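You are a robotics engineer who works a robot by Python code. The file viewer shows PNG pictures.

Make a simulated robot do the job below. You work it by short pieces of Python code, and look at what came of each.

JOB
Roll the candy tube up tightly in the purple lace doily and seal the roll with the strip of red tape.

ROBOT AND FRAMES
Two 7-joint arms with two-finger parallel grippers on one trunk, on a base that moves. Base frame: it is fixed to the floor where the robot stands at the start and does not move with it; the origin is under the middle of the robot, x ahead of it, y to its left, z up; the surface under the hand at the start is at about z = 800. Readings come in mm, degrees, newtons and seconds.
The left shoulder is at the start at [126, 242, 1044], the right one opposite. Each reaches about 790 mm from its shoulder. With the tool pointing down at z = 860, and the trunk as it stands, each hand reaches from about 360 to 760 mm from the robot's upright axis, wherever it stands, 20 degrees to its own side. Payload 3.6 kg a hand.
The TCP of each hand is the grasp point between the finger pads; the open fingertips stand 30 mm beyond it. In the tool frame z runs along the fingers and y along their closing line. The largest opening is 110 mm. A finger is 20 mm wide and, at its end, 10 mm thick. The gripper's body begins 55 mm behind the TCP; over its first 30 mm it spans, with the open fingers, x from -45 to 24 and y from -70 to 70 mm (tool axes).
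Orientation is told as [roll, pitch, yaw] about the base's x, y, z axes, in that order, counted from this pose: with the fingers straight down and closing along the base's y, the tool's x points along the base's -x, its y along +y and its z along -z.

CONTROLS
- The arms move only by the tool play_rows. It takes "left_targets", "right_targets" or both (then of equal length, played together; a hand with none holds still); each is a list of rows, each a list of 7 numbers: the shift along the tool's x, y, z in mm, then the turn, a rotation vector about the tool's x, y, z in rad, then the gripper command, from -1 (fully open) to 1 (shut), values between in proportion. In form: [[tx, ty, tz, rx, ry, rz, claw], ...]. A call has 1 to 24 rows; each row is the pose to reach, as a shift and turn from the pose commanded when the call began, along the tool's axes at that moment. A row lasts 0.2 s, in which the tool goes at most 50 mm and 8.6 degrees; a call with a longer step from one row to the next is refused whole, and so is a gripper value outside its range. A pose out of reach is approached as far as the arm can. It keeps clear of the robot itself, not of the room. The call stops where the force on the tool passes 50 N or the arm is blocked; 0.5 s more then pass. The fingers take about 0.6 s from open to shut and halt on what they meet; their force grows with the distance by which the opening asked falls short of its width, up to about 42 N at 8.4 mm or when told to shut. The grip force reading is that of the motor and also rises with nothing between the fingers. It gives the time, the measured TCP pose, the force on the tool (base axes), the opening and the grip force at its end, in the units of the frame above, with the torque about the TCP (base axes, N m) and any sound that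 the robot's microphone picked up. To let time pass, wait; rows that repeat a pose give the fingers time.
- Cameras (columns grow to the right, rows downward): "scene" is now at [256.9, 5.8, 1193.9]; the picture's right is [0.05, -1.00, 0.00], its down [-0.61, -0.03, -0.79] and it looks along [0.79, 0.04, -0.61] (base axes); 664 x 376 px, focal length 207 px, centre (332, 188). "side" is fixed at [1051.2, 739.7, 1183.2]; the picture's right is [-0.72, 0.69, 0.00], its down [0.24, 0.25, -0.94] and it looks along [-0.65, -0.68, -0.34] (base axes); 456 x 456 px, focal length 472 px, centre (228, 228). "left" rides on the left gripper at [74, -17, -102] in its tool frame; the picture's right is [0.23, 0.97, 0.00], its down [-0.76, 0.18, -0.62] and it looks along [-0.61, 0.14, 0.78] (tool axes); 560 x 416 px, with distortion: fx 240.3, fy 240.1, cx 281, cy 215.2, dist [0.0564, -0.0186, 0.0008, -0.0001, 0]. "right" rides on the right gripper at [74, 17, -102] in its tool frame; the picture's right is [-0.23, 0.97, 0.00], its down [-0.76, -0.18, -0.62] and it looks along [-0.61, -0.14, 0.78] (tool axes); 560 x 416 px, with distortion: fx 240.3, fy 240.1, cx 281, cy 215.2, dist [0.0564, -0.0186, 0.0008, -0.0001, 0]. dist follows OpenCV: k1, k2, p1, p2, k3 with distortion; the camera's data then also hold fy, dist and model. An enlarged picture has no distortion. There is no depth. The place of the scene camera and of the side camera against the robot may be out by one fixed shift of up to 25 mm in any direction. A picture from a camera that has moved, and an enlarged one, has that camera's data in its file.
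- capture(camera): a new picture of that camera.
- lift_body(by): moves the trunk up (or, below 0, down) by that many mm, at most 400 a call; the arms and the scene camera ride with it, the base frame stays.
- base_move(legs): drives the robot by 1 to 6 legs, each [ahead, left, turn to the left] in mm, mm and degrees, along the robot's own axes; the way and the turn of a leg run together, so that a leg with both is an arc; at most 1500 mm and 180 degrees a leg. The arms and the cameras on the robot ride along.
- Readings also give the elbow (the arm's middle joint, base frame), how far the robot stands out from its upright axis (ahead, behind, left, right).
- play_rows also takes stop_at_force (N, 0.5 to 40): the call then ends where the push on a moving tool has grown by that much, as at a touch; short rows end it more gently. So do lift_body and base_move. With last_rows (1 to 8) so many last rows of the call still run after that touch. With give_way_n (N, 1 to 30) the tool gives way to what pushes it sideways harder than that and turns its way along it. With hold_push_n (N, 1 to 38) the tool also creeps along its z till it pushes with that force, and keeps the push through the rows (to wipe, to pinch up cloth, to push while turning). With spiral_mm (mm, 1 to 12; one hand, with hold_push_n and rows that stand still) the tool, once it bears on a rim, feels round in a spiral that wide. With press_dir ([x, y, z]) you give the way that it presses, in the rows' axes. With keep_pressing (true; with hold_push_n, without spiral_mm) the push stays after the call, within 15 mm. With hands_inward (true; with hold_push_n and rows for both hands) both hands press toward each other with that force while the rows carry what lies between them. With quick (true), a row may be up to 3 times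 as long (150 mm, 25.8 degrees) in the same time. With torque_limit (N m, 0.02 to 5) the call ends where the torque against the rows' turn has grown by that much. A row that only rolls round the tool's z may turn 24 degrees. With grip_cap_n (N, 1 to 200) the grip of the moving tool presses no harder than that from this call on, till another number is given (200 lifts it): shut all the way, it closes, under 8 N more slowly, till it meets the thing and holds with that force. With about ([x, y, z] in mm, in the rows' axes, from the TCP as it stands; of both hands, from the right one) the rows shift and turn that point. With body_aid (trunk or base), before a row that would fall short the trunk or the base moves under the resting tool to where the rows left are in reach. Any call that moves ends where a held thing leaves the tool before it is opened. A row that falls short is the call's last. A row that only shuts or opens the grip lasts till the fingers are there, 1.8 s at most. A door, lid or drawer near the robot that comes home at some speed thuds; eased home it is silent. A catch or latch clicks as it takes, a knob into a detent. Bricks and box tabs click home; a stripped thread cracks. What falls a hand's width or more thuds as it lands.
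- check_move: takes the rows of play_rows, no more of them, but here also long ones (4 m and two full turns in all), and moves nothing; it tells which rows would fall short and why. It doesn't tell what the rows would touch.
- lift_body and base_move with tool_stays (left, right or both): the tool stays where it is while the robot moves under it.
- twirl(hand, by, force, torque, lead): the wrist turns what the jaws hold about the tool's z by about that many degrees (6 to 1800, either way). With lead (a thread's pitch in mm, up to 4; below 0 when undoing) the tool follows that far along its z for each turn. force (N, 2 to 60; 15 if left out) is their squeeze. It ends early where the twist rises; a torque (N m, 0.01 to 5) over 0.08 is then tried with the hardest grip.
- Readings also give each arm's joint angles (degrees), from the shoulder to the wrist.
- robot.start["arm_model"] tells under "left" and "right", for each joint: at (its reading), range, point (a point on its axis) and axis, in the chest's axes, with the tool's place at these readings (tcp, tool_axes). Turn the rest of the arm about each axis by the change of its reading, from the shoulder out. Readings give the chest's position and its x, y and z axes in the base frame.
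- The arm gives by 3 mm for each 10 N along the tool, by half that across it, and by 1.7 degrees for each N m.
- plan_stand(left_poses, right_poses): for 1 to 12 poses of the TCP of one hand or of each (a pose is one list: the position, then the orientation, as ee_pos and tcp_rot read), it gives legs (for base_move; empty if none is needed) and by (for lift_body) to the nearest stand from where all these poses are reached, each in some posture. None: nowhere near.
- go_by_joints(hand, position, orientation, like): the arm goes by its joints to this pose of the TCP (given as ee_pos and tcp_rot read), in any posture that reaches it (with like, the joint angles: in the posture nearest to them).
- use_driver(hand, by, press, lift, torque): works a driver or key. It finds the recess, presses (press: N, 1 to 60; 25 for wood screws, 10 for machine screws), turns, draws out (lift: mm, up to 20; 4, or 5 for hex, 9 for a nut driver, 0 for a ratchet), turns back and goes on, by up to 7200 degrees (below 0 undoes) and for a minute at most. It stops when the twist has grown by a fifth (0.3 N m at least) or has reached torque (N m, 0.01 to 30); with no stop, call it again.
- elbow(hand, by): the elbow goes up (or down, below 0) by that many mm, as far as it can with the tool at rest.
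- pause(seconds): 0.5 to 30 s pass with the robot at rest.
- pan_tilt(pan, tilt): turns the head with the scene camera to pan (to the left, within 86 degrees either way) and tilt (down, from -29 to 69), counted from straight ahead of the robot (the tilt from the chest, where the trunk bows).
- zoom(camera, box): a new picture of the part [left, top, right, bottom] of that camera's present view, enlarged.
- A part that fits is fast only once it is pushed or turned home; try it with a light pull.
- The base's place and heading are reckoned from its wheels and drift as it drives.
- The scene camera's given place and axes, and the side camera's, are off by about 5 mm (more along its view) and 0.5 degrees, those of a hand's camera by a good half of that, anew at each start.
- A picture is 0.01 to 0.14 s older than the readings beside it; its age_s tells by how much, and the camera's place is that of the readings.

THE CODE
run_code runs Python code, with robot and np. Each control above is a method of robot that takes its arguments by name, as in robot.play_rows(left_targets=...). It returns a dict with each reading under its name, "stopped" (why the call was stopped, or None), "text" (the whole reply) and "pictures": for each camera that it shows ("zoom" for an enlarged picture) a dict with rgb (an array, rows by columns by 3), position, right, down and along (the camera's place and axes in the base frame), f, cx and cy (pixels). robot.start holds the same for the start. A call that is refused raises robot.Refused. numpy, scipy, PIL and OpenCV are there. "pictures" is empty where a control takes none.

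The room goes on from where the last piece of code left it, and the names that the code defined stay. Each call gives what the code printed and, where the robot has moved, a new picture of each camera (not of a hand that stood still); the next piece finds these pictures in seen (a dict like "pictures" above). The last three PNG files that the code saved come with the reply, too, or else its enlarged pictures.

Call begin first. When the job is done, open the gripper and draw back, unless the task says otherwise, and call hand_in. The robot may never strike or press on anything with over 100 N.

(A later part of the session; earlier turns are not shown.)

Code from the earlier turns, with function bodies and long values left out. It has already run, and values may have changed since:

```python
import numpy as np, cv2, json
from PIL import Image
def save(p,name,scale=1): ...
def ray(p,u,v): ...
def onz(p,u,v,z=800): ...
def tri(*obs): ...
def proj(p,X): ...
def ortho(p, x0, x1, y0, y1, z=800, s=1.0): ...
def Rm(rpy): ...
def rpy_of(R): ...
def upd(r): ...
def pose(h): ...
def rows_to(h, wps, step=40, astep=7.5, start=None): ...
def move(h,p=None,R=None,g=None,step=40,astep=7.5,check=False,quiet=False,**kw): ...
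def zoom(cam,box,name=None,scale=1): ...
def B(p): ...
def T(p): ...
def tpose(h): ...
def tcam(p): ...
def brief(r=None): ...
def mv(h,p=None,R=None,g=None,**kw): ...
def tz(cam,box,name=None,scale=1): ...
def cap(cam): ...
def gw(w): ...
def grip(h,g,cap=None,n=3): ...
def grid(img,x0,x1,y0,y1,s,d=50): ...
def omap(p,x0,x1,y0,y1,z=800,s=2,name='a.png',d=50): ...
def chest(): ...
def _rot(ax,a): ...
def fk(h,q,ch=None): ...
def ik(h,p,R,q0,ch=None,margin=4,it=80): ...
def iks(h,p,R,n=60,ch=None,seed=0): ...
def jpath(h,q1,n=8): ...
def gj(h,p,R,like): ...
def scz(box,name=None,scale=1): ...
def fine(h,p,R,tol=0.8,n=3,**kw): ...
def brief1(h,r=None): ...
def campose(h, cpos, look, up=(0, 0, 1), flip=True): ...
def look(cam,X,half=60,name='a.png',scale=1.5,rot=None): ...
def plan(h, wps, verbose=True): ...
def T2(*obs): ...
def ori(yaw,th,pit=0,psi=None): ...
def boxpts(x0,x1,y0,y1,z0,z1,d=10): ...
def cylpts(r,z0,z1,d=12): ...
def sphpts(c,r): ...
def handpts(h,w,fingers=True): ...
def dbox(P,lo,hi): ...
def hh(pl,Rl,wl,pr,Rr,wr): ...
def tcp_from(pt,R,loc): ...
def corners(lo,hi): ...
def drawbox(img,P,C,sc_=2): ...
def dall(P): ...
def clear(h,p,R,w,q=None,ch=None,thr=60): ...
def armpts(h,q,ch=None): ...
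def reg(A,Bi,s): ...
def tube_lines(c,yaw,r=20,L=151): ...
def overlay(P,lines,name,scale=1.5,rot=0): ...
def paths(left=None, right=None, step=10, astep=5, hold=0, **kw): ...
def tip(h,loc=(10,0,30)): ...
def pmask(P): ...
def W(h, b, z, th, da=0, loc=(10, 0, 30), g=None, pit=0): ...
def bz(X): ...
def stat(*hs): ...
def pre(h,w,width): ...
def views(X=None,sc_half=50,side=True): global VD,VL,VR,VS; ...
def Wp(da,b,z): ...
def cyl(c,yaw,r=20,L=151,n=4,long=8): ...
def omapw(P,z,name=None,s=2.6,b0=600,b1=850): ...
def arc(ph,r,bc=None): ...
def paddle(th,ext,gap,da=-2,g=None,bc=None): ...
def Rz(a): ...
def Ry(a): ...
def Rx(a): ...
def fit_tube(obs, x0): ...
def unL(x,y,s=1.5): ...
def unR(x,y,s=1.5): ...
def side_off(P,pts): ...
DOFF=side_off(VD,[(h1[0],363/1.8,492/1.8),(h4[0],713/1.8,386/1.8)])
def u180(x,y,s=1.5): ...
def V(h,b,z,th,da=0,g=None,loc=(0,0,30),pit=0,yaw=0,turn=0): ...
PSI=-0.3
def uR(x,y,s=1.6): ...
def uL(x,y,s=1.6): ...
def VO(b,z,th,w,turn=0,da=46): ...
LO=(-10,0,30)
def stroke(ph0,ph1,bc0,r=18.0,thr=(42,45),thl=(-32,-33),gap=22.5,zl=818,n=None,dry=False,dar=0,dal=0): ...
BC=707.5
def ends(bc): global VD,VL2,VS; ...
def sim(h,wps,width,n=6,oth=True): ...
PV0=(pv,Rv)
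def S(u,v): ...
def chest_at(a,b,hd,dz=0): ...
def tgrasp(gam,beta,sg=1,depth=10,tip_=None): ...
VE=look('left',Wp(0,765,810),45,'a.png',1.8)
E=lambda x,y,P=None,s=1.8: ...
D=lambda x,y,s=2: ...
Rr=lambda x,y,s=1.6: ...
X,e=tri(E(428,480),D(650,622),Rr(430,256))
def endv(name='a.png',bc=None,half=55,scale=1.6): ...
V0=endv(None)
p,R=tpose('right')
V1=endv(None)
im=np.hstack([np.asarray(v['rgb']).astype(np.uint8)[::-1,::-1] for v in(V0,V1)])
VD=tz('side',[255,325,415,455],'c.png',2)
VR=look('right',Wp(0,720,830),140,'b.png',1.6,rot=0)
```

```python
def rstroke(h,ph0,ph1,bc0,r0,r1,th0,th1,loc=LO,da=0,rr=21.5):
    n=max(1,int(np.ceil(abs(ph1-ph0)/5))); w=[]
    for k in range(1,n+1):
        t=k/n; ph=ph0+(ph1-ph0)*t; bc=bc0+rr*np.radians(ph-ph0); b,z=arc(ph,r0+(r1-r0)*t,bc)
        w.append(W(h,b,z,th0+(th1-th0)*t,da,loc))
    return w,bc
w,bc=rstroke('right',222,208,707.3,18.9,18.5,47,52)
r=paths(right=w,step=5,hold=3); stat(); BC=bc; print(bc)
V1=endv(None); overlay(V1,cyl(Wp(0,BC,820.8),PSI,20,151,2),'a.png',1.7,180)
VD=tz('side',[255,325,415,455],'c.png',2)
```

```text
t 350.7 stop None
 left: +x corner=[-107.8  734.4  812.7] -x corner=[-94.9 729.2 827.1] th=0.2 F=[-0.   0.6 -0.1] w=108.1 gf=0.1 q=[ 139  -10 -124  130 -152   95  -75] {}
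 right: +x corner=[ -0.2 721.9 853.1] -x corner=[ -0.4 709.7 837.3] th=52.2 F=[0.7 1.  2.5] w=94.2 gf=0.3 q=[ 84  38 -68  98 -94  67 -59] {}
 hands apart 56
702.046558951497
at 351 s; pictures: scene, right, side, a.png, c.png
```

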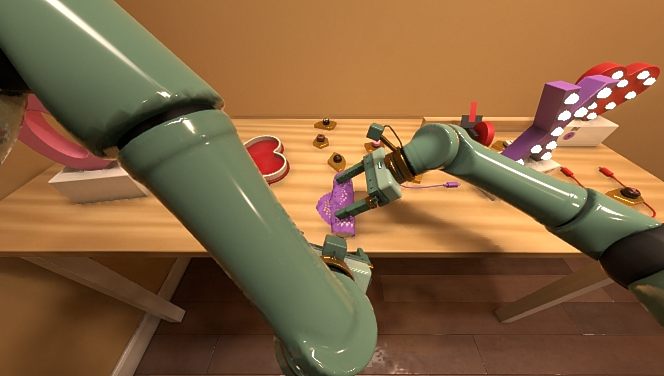

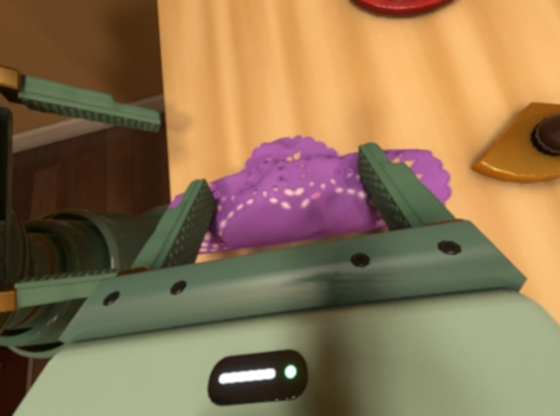

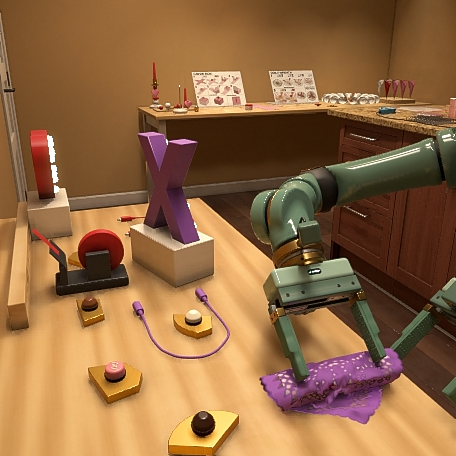

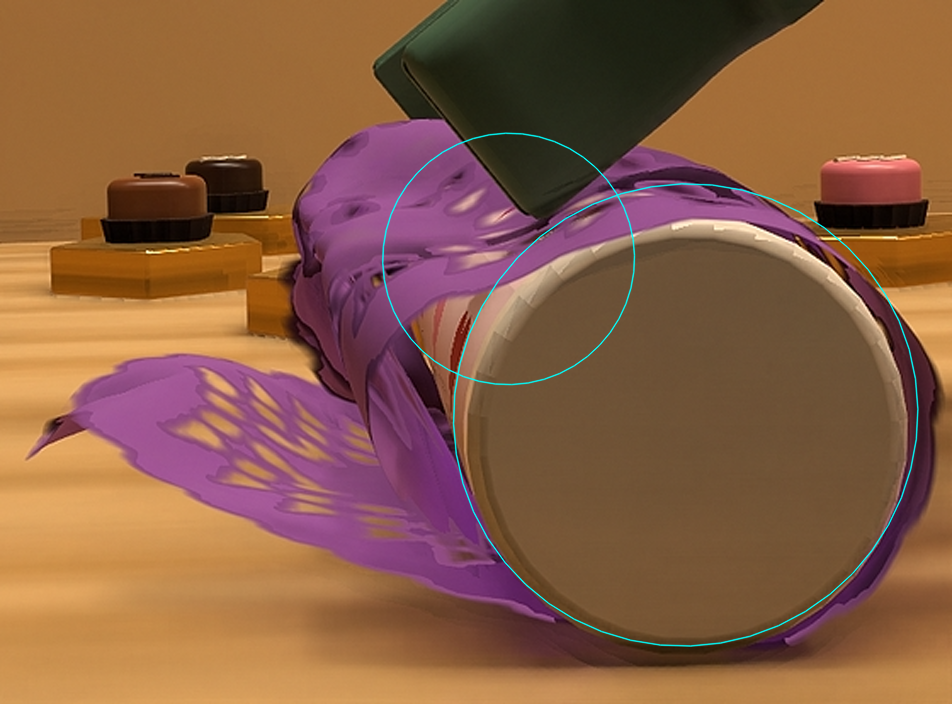

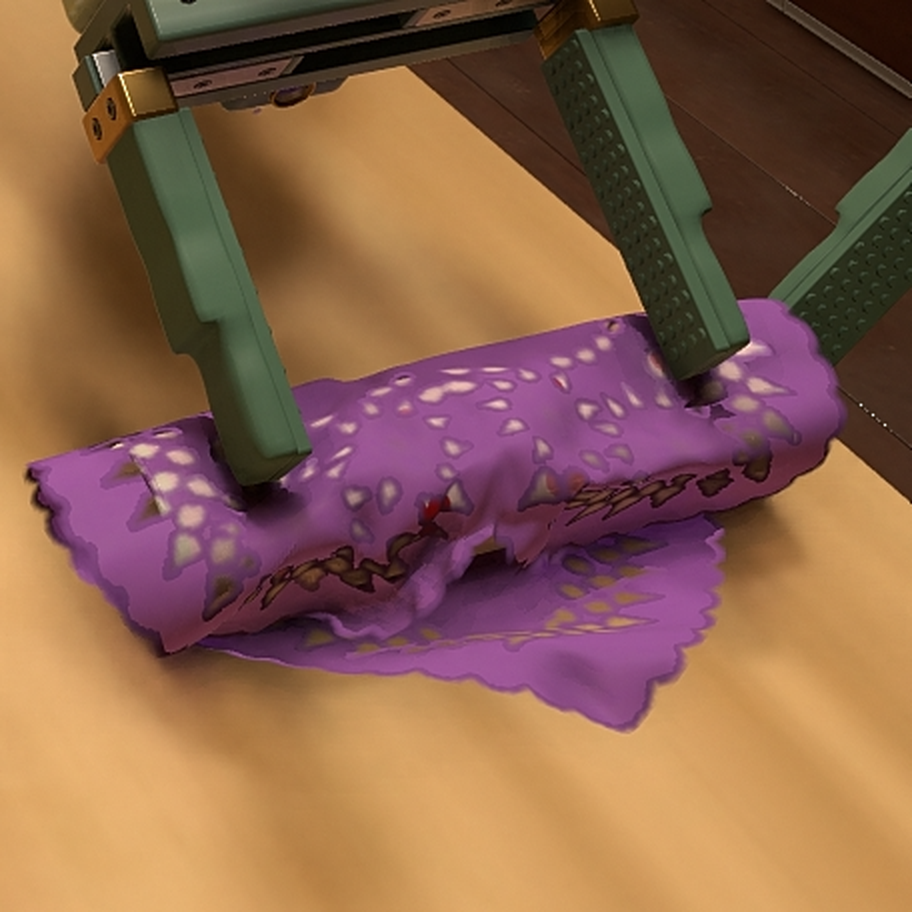

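```python
BC=702.3
BACK=[(np.array([275,795,860.]),ori(-5,0,-38),gw(108)),(np.array([330,830,895.]),ori(40,-15,-20),gw(108)),W('left',800,870,-38,g=gw(52))]
wps=BACK+[W('left',745,832,-38)]
sim('left',wps,108)
r=paths(left=wps,step=14,astep=6,hold=1); stat()
r=paths(left=[W('left',731,828,-38),W('left',BC+21,825,-38)],step=2,hold=2); stat()
views(Wp(0,715,820))
```

```text
[275. 795. 860.] [ 139.   10. -122.  137. -145.   86.  -78.] err 0.0 hh 39 {}
[330. 830. 895.] [ 127.   39. -106.  125. -120.   74.  -69.] err 0.0 hh 24 {}
[390. 826. 887.] [109.  42. -92.  98. -84.  69. -61.] err 0.0 hh 74 {}
[390. 771. 849.] [105.  33. -93.  95. -88.  62. -54.] err 0.001 hh 31 {'tab': 38}
t 357.8 stop None
 left: +x corner=[ -1.3 744.3 831.3] -x corner=[ -1.3 760.  818.9] th=-38.3 F=[-0.1 -0.2 -0.7] w=52.2 gf=0.0 q=[104  34 -92  96 -88  62 -54] {}
 right: +x corner=[ -0.  722.1 853. ] -x corner=[ -0.1 709.8 837.2] th=52.1 F=[-0.8  0.6  1.8] w=94.2 gf=0.2 q=[ 84  38 -68  98 -94  67 -59] {}
 hands apart 32
t 360.7 stop None
 left: +x corner=[ -0.  723.1 825.2] -x corner=[ -0.  738.9 812.9] th=-37.7 F=[-0.4 -0.4 -0.2] w=52.2 gf=0.7 q=[104  30 -93  94 -90  62 -51] {}
 right: +x corner=[ -0.1 721.8 852.8] -x corner=[ -0.2 709.5 837. ] th=52.1 F=[-0.9  0.7  0.9] w=94.2 gf=0.2 q=[ 84  38 -68  98 -94  67 -59] {}
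 hands apart 17
at 361 s; pictures: scene, left, side, a.png, b.png, c.png
```

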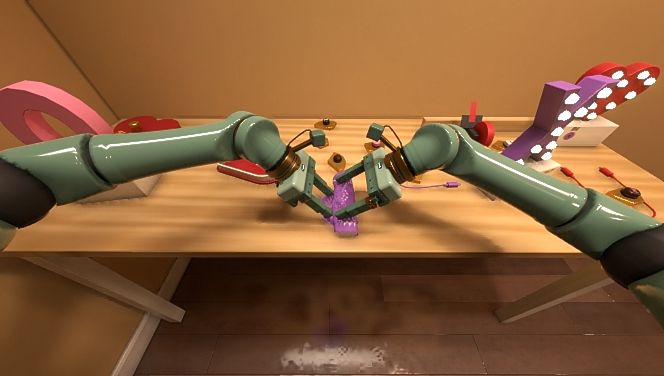

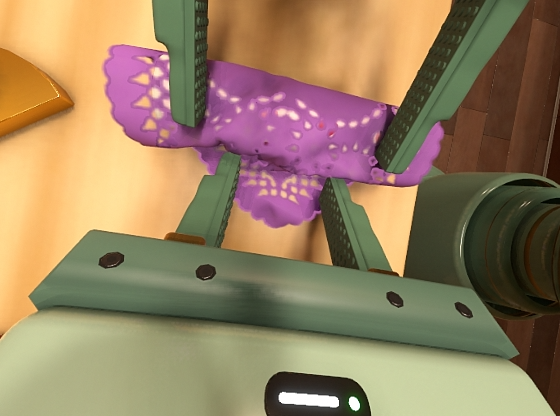

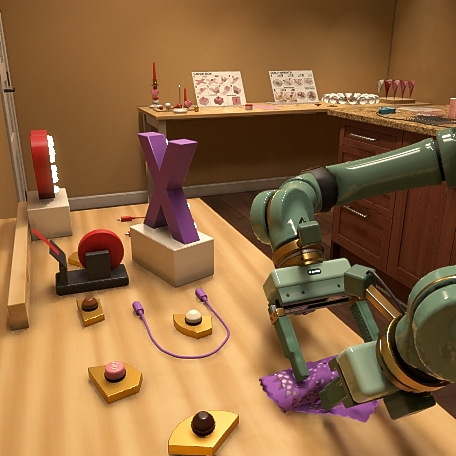

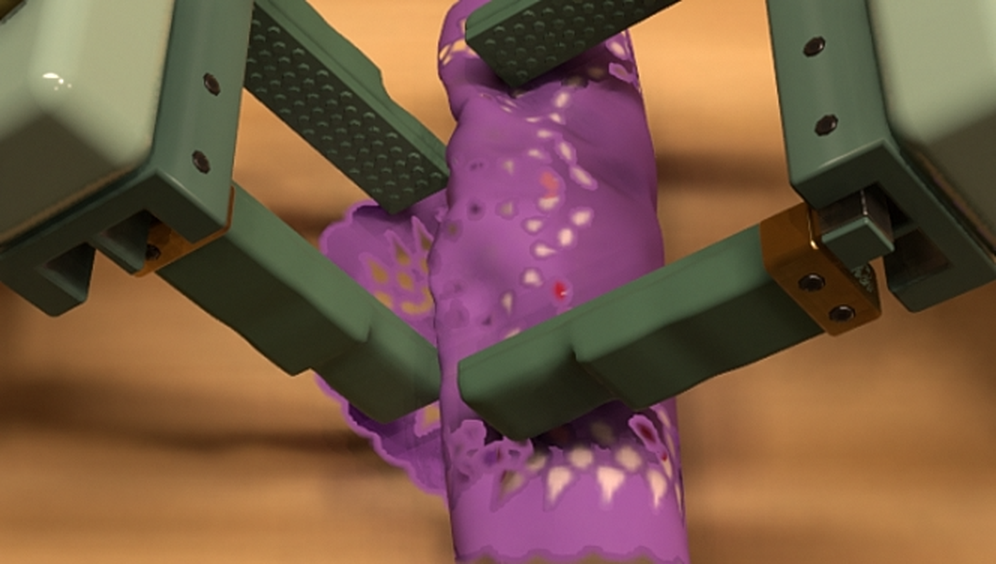

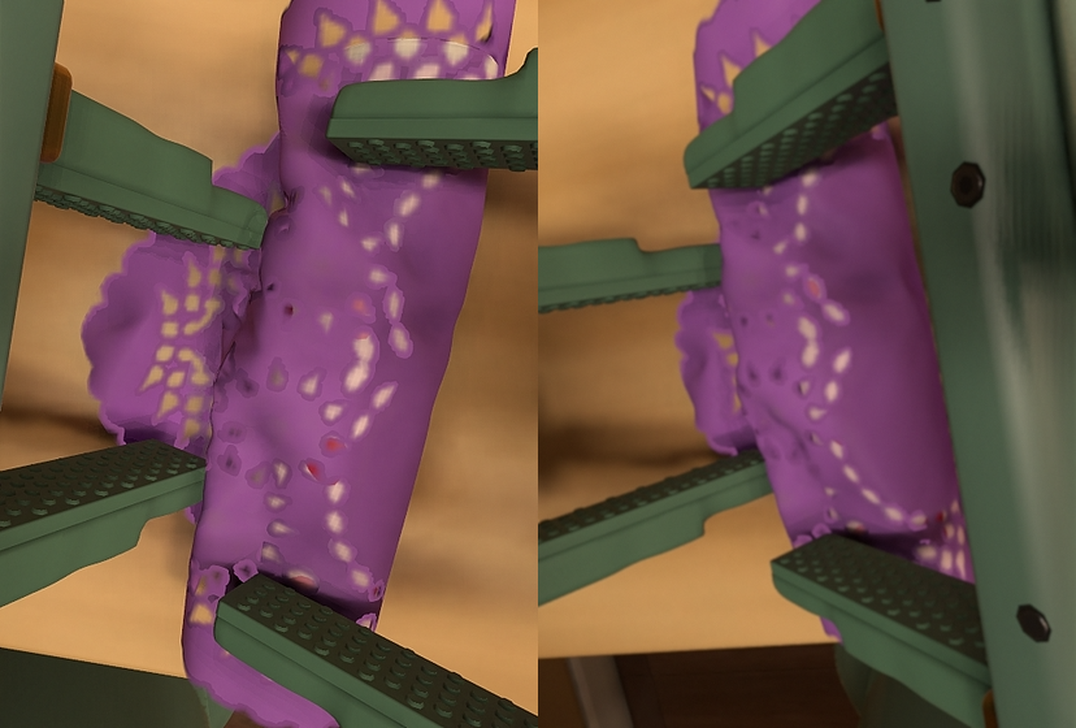

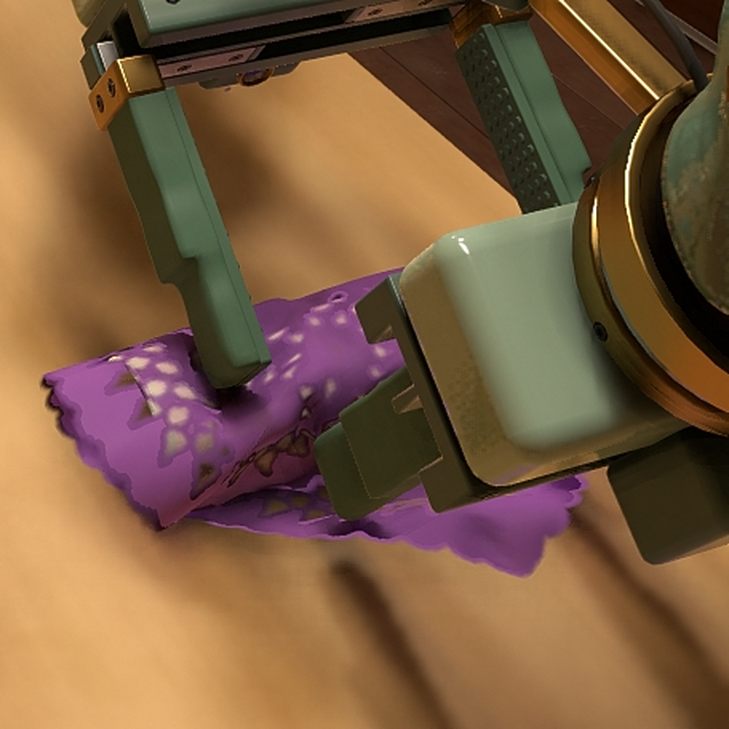

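```python
def tubeb(bc=None,name='a.png',half=36):
    bc=BC if bc is None else bc
    P=look('scene',Wp(-65,bc+8,820),half,None,1.5)
    overlay(P,cyl(Wp(0,bc,820.5),PSI,19.1,151,2),name); return P
VS=tubeb()
r=upd(robot.pause(seconds=0.5)); print(T(r['right_mean force']),T(r['left_mean force']))
```

```text
[-0.3  0.   1.4] [-0.1  0.2  0. ]
at 361 s; pictures: scene, side, a.png
```

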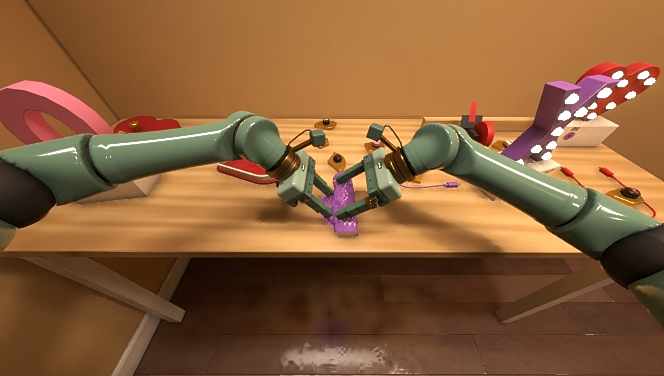

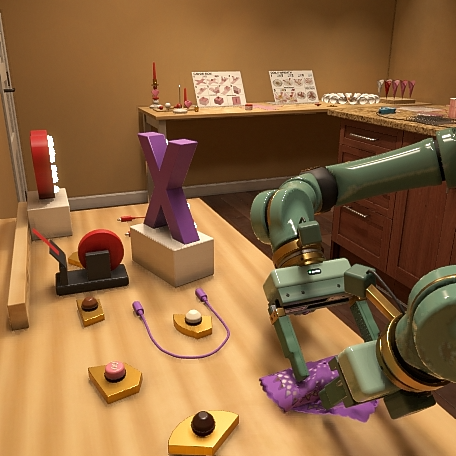

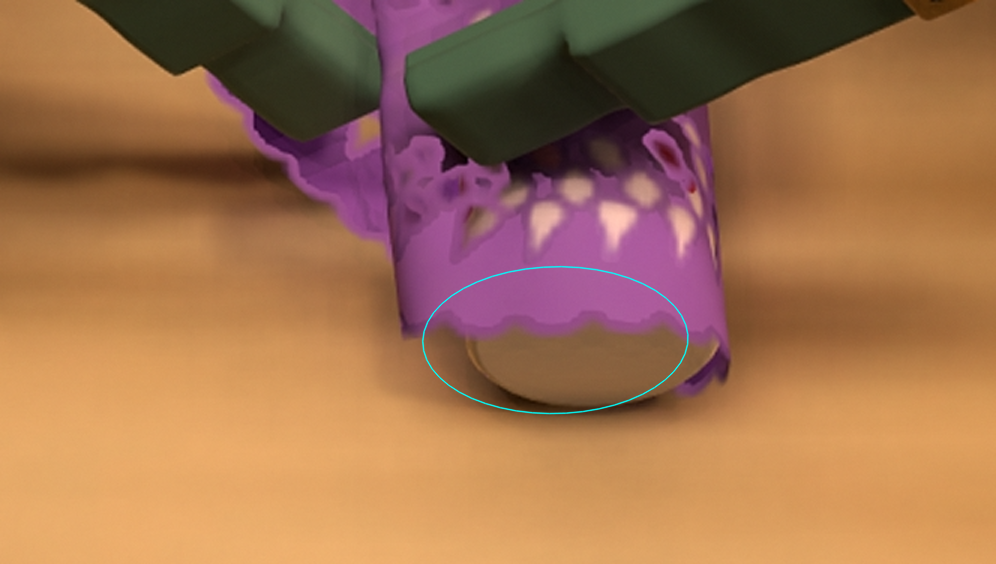

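```python
w,bc=rstroke('right',217,188,697.5,20.2,18.2,52,55,rr=20.8)
n=len(w); Lw=[W('left',723+(bc+22.5-723)*k/n,825-2*k/n,-38-4*k/n) for k in range(1,n+1)]
print(bc,[round(hh(l[0],l[1],52,r_[0],r_[1],94)) for l,r_ in zip(Lw,w)])
r=paths(left=Lw,right=w,step=4,hold=3); stat(); BC=bc
VS=tubeb()
VL2=tz('left',[60,0,500,326],'b.png',1.7)
VD=tz('side',[250,310,395,455],'c.png',1.8)
```

```text
686.9721739519701 [19, 21, 23, 24, 26, 27]
t 363.1 stop None
 left: +x corner=[  2.1 711.  824.1] -x corner=[  2.1 725.8 810.7] th=-42.3 F=[-0.  -0.4  0.3] w=52.2 gf=0.1 q=[100  30 -91  93 -88  58 -52] {}
 right: +x corner=[  1.2 701.1 856.1] -x corner=[  1.2 689.6 839.8] th=54.9 F=[1.8 0.3 2.4] w=94.2 gf=0.4 q=[ 81  42 -65  98 -90  67 -65] {}
 hands apart 28
at 363 s; pictures: scene, right, left, side, a.png, b.png, c.png
```

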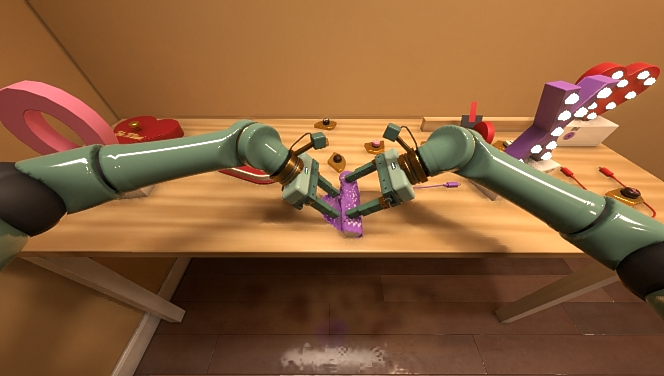

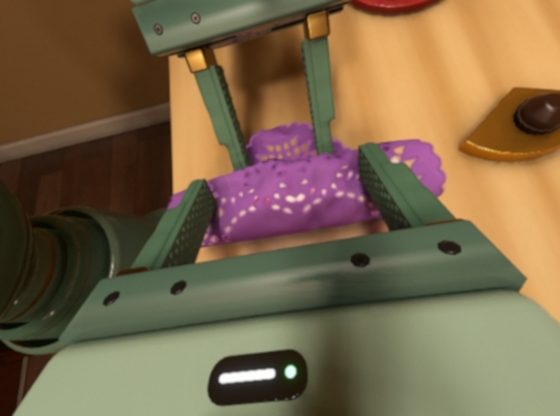

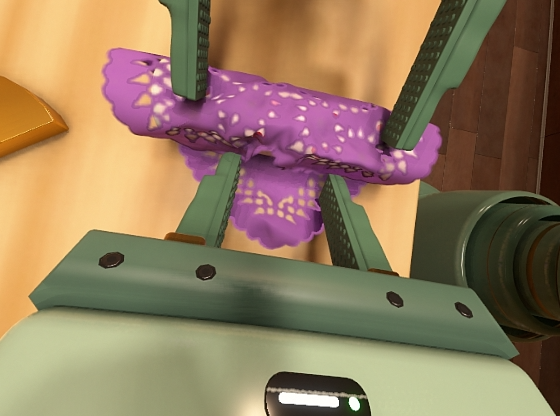

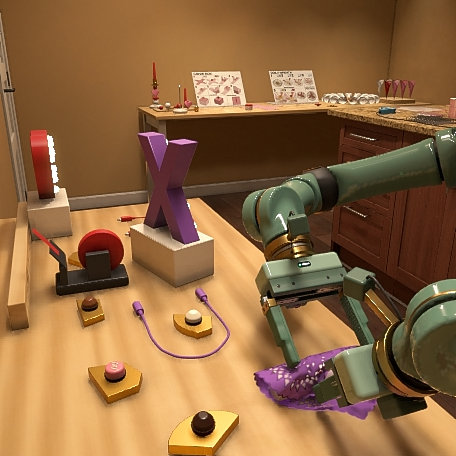

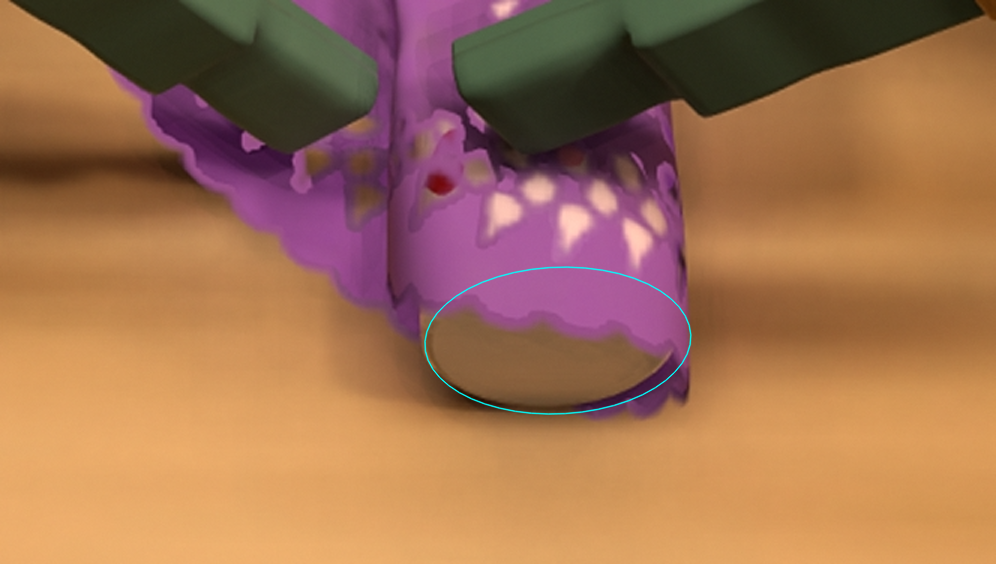

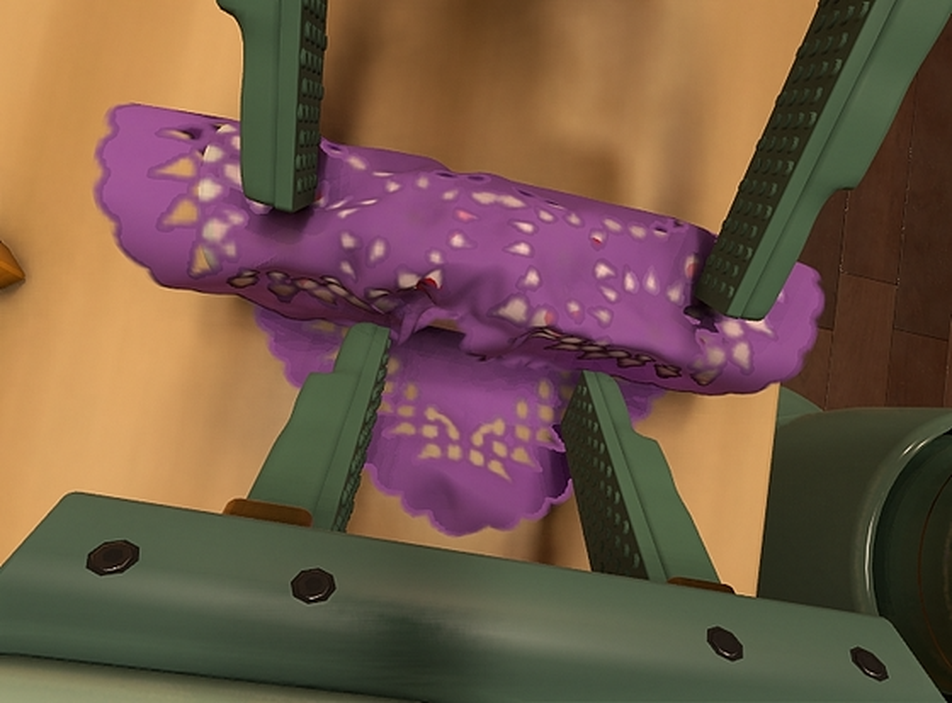

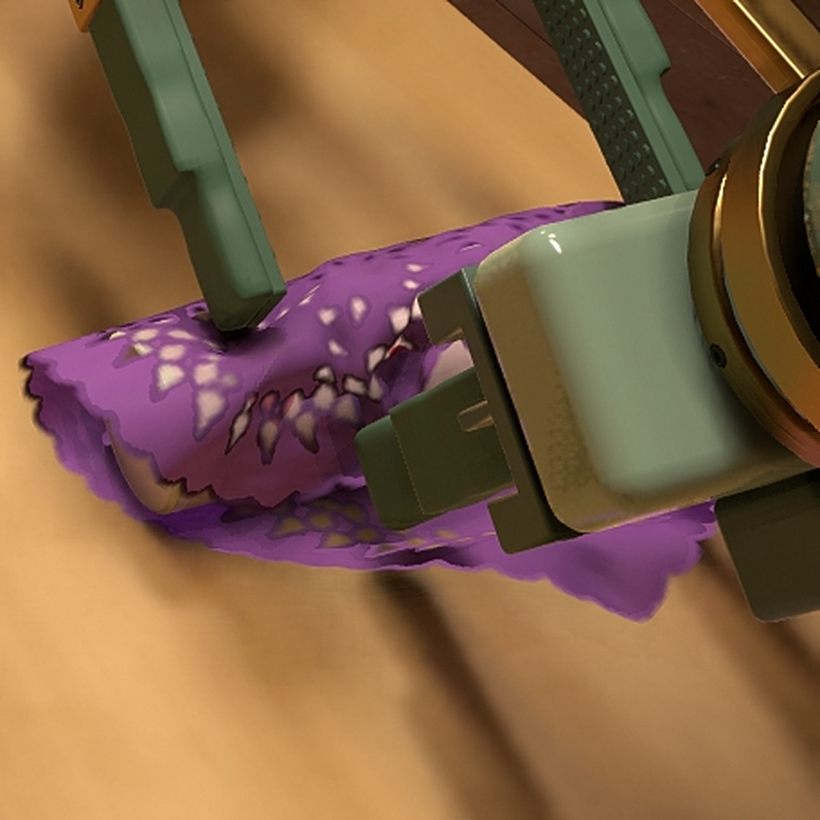

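```python
BC=688.5
r=paths(left=[W('left',725,838,-35),W('left',795,842,-22,g=gw(26))],step=8,hold=2); stat()
VL=look('left',Wp(0,745,815),130,'a.png',1.6,rot=0)
VR=look('right',Wp(0,745,815),80,'b.png',1.6,rot=0)
VD=tz('side',[290,345,400,455],'c.png',2); VD['position']=VD['position']+DOFF
VS=look('scene',Wp(0,735,815),36,None)
```

```text
t 366.0 stop None
 left: +x corner=[ -1.4 795.1 841.6] -x corner=[ -1.3 813.7 834.2] th=-21.7 F=[ 0.2 -0.2 -0.9] w=26.4 gf=0.1 q=[ 115   33 -100   96  -94   77  -53] {}
 right: +x corner=[  1.2 701.3 856. ] -x corner=[  1.2 689.8 839.7] th=54.9 F=[0.2 0.6 2.6] w=94.2 gf=0.2 q=[ 81  42 -65  98 -90  67 -65] {}
 hands apart 97
at 366 s; pictures: scene, left, side, a.png, b.png, c.png
```

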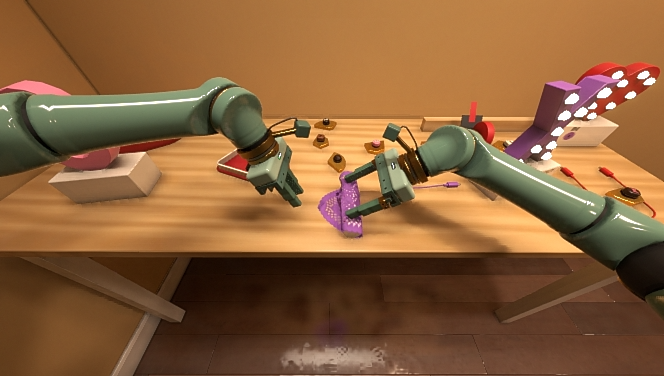

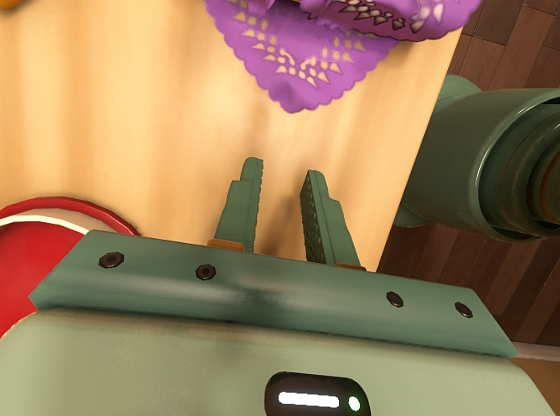

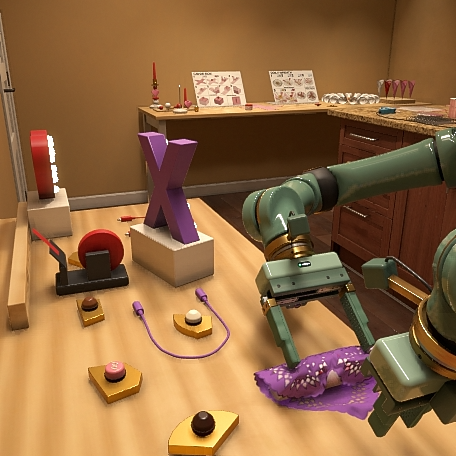

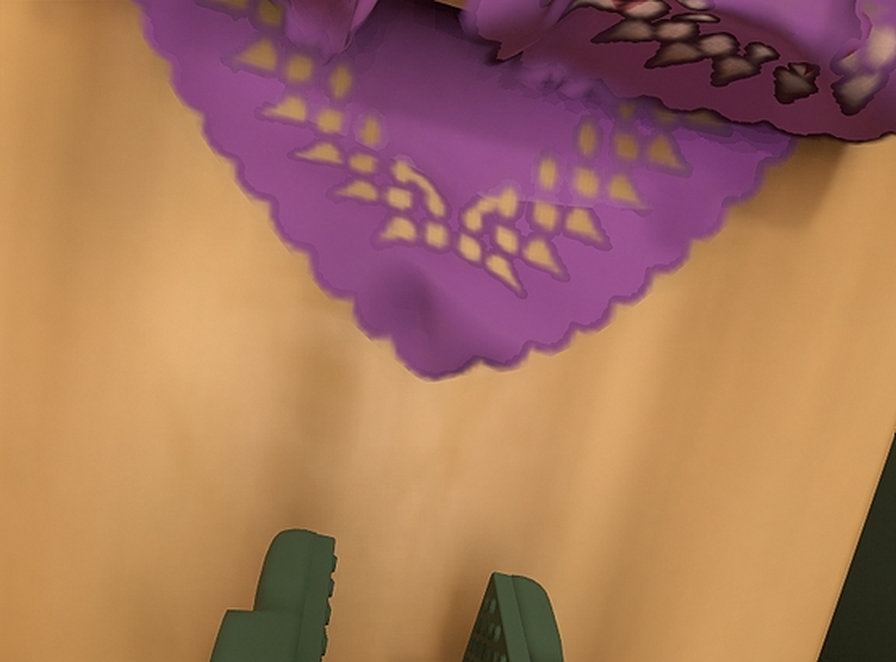

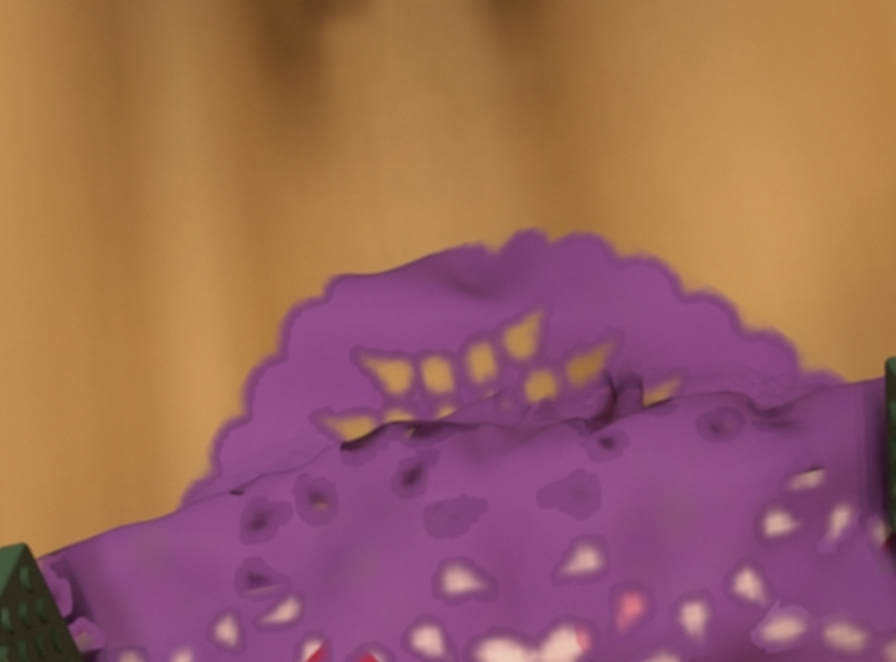

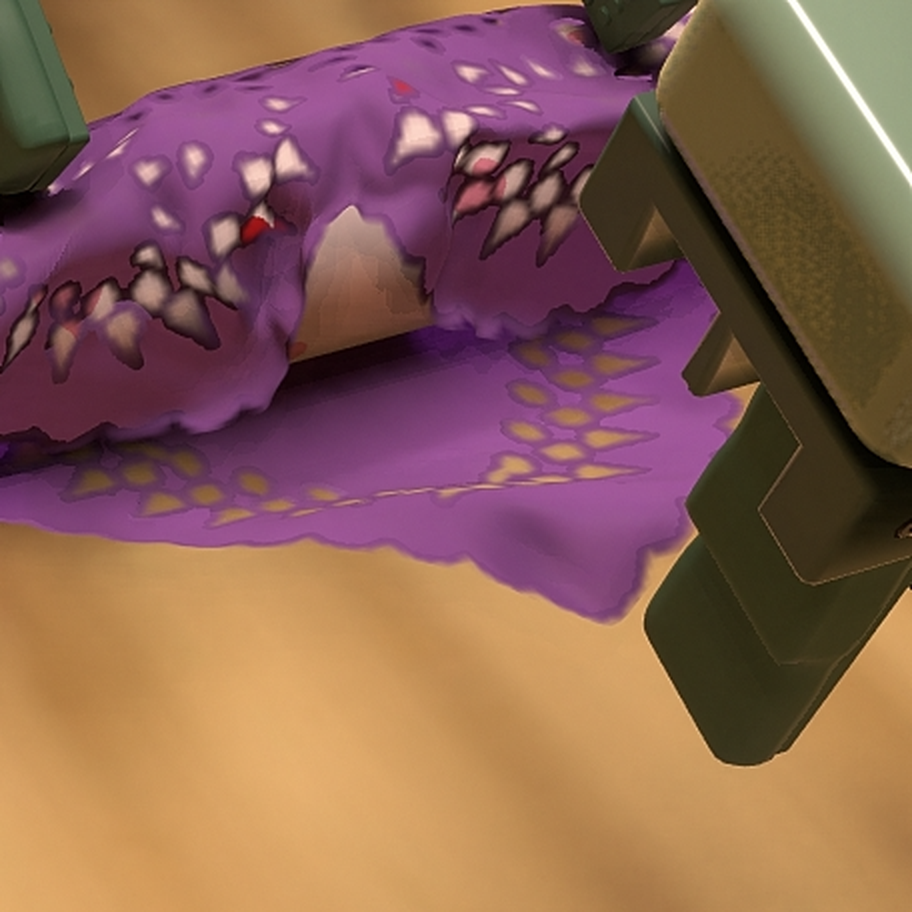

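```python
Lf=lambda x,y,s=1.6:(VL,x/s,y/s)
for n,obs in [('tip',(Lf(430,379),D(610,622))),('tipR',(Lf(430,379),Rr(470,246))),('hole c',(Lf(500,270),Rr(390,372))),('hole f',(Lf(397,230),Rr(523,337))),('hole f2',(Lf(360,190),Rr(588,368))),('hole n2',(Lf(545,257),Rr(345,427))),
   ('edge n',(Lf(523,357),Rr(328,285))),('edge n2',(Lf(570,332),Rr(283,340))),('edge f',(Lf(352,303),Rr(612,250))),('edge f2',(Lf(310,255),Rr(680,290))),('near hole',(Lf(585,226),D(605,472)))]:
    X,e=tri(*obs); print(n,bz(X),e)
Image.fromarray(np.asarray(VS['rgb']).astype(np.uint8)).save('a.png')
```

```text
tip [ -1.5 762.6 804.1] [0.4, 0.4]
tipR [  1.6 763.3 808. ] [2.9, 2.9]
hole c [ -9.8 742.2 811.4] [0.0, 0.0]
hole f [ 10.6 740.9 814.6] [0.2, 0.2]
hole f2 [ 18.6 735.5 811.8] [0.1, 0.1]
hole n2 [-18.4 737.1 807.6] [0.1, 0.1]
edge n [-17.  756.5 815.2] [0.3, 0.3]
edge n2 [-25.1 750.  813.8] [0.3, 0.3]
edge f [ 20.8 753.9 812. ] [4.4, 4.4]
edge f2 [ 29.7 747.  808.5] [4.1, 4.1]
near hole [-28.5 725.4 791.7] [0.2, 0.2]
at 366 s; pictures: a.png
```

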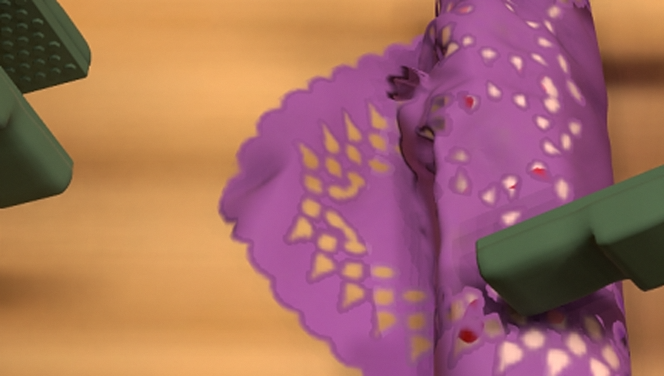

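```python
wps=[W('left',790,803,-16,0,LO,gw(30))]
sim('left',wps+[W('left',765,801.5,-16,0,LO)],30)
r=paths(left=wps,step=6,hold=2); stat('left')
dz=bz(tip('left',LO))[2]-803
r=paths(left=[W('left',785,801.3-dz*0.5,-16,0,LO),W('left',766,801.3-dz*0.5,-16,0,LO)],step=3,hold=2); stat()
def views2(X=None,half=45):
    global VS,VL,VD
    X=Wp(0,720,825) if X is None else X
    VS=look('scene',X,half,'a.png',1.5); VL=look('left',X,150,'b.png',1.6,rot=0); VD=tz('side',[250,310,395,455],'c.png',1.8)
views2()
```

```text
[390. 789. 835.] [ 114.   25. -103.   92.  -99.   77.  -49.] err 0.0 hh 71 {'tab': 26}
[390. 764. 833.] [ 114.   21. -103.   90.  -99.   77.  -47.] err 0.0 hh 47 {'tab': 24}
t 367.9 stop None
 left: +x corner=[ -0.7 770.4 808.6] -x corner=[ -0.6 789.6 803. ] th=-16.2 F=[-0.7  0.  -0.4] w=29.4 gf=0.0 q=[ 114   25 -103   93  -99   77  -49] {}
 hands apart 71
t 370.2 stop None
 left: +x corner=[  0.7 745.6 806.6] -x corner=[  0.7 764.8 801. ] th=-16.2 F=[-1.   0.6  0.7] w=29.4 gf=0.0 q=[ 115   21 -104   90  -98   76  -47] {'tab': 24}
 right: +x corner=[  1.2 701.3 856.1] -x corner=[  1.2 689.8 839.7] th=55.0 F=[1.4 0.6 2.8] w=94.2 gf=0.1 q=[ 81  42 -65  99 -90  67 -65] {}
 hands apart 48
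at 370 s; pictures: scene, left, side, a.png, b.png, c.png
```

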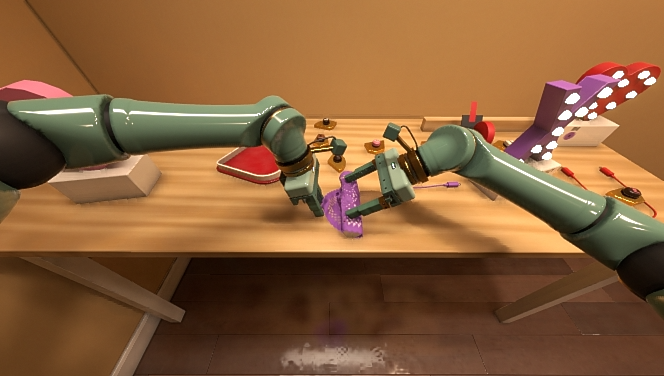

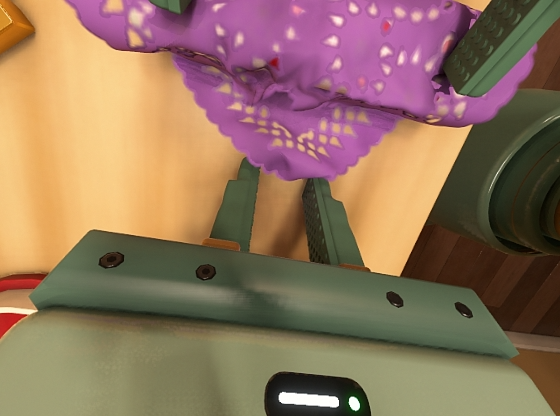

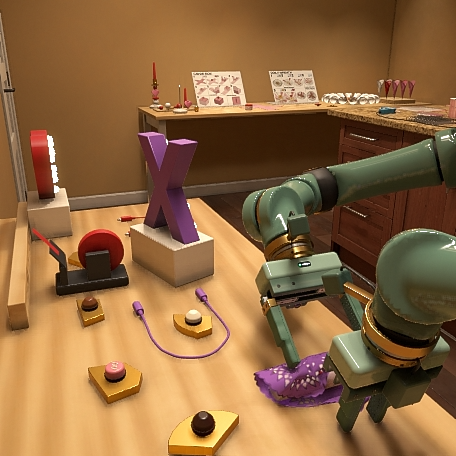

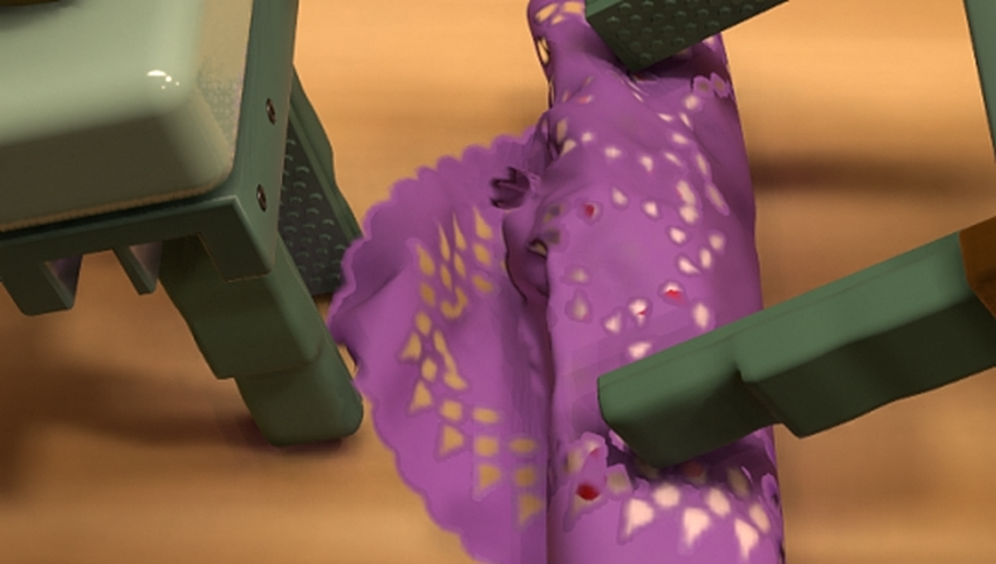

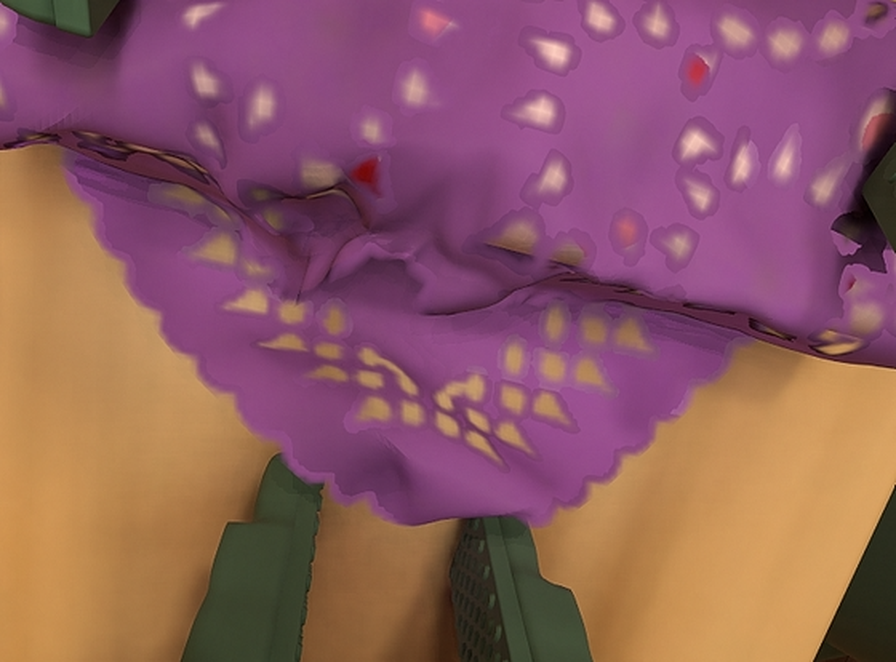

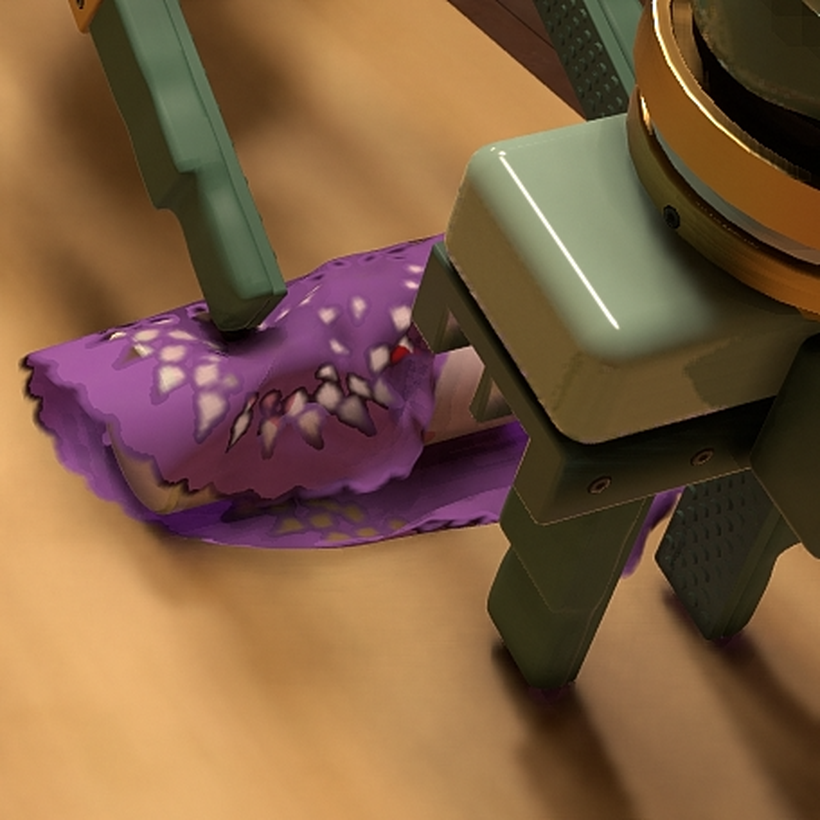

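```python
DA=-1.5
wps=[W('left',737,807.5,-16,DA),W('left',726,810,-20,DA),W('left',717,814,-24,DA)]
sim('left',wps,30)
r=paths(left=wps,step=3,hold=2); stat()
views2(Wp(0,705,825))
```

```text
[389. 755. 834.] [ 115.   20. -104.   89.  -98.   76.  -46.] err 0.0 hh 39 {'tab': 24}
[389. 746. 835.] [ 113.   21. -102.   90.  -97.   73.  -46.] err 0.0 hh 38 {'tab': 25}
[389. 738. 837.] [ 111.   22. -100.   90.  -96.   70.  -46.] err 0.0 hh 33 {'tab': 26}
t 372.7 stop None
 left: +x corner=[ -0.8 717.1 813.6] -x corner=[ -1.  735.5 805.6] th=-23.5 F=[0.9 0.1 0. ] w=29.4 gf=0.1 q=[ 111   22 -100   91  -96   71  -45] {}
 right: +x corner=[  1.2 701.1 856.1] -x corner=[  1.2 689.6 839.7] th=55.0 F=[ 0.2 -0.6  2.5] w=94.2 gf=0.2 q=[ 81  42 -65  99 -90  67 -65] {}
 hands apart 33
at 373 s; pictures: scene, left, side, a.png, b.png, c.png
```

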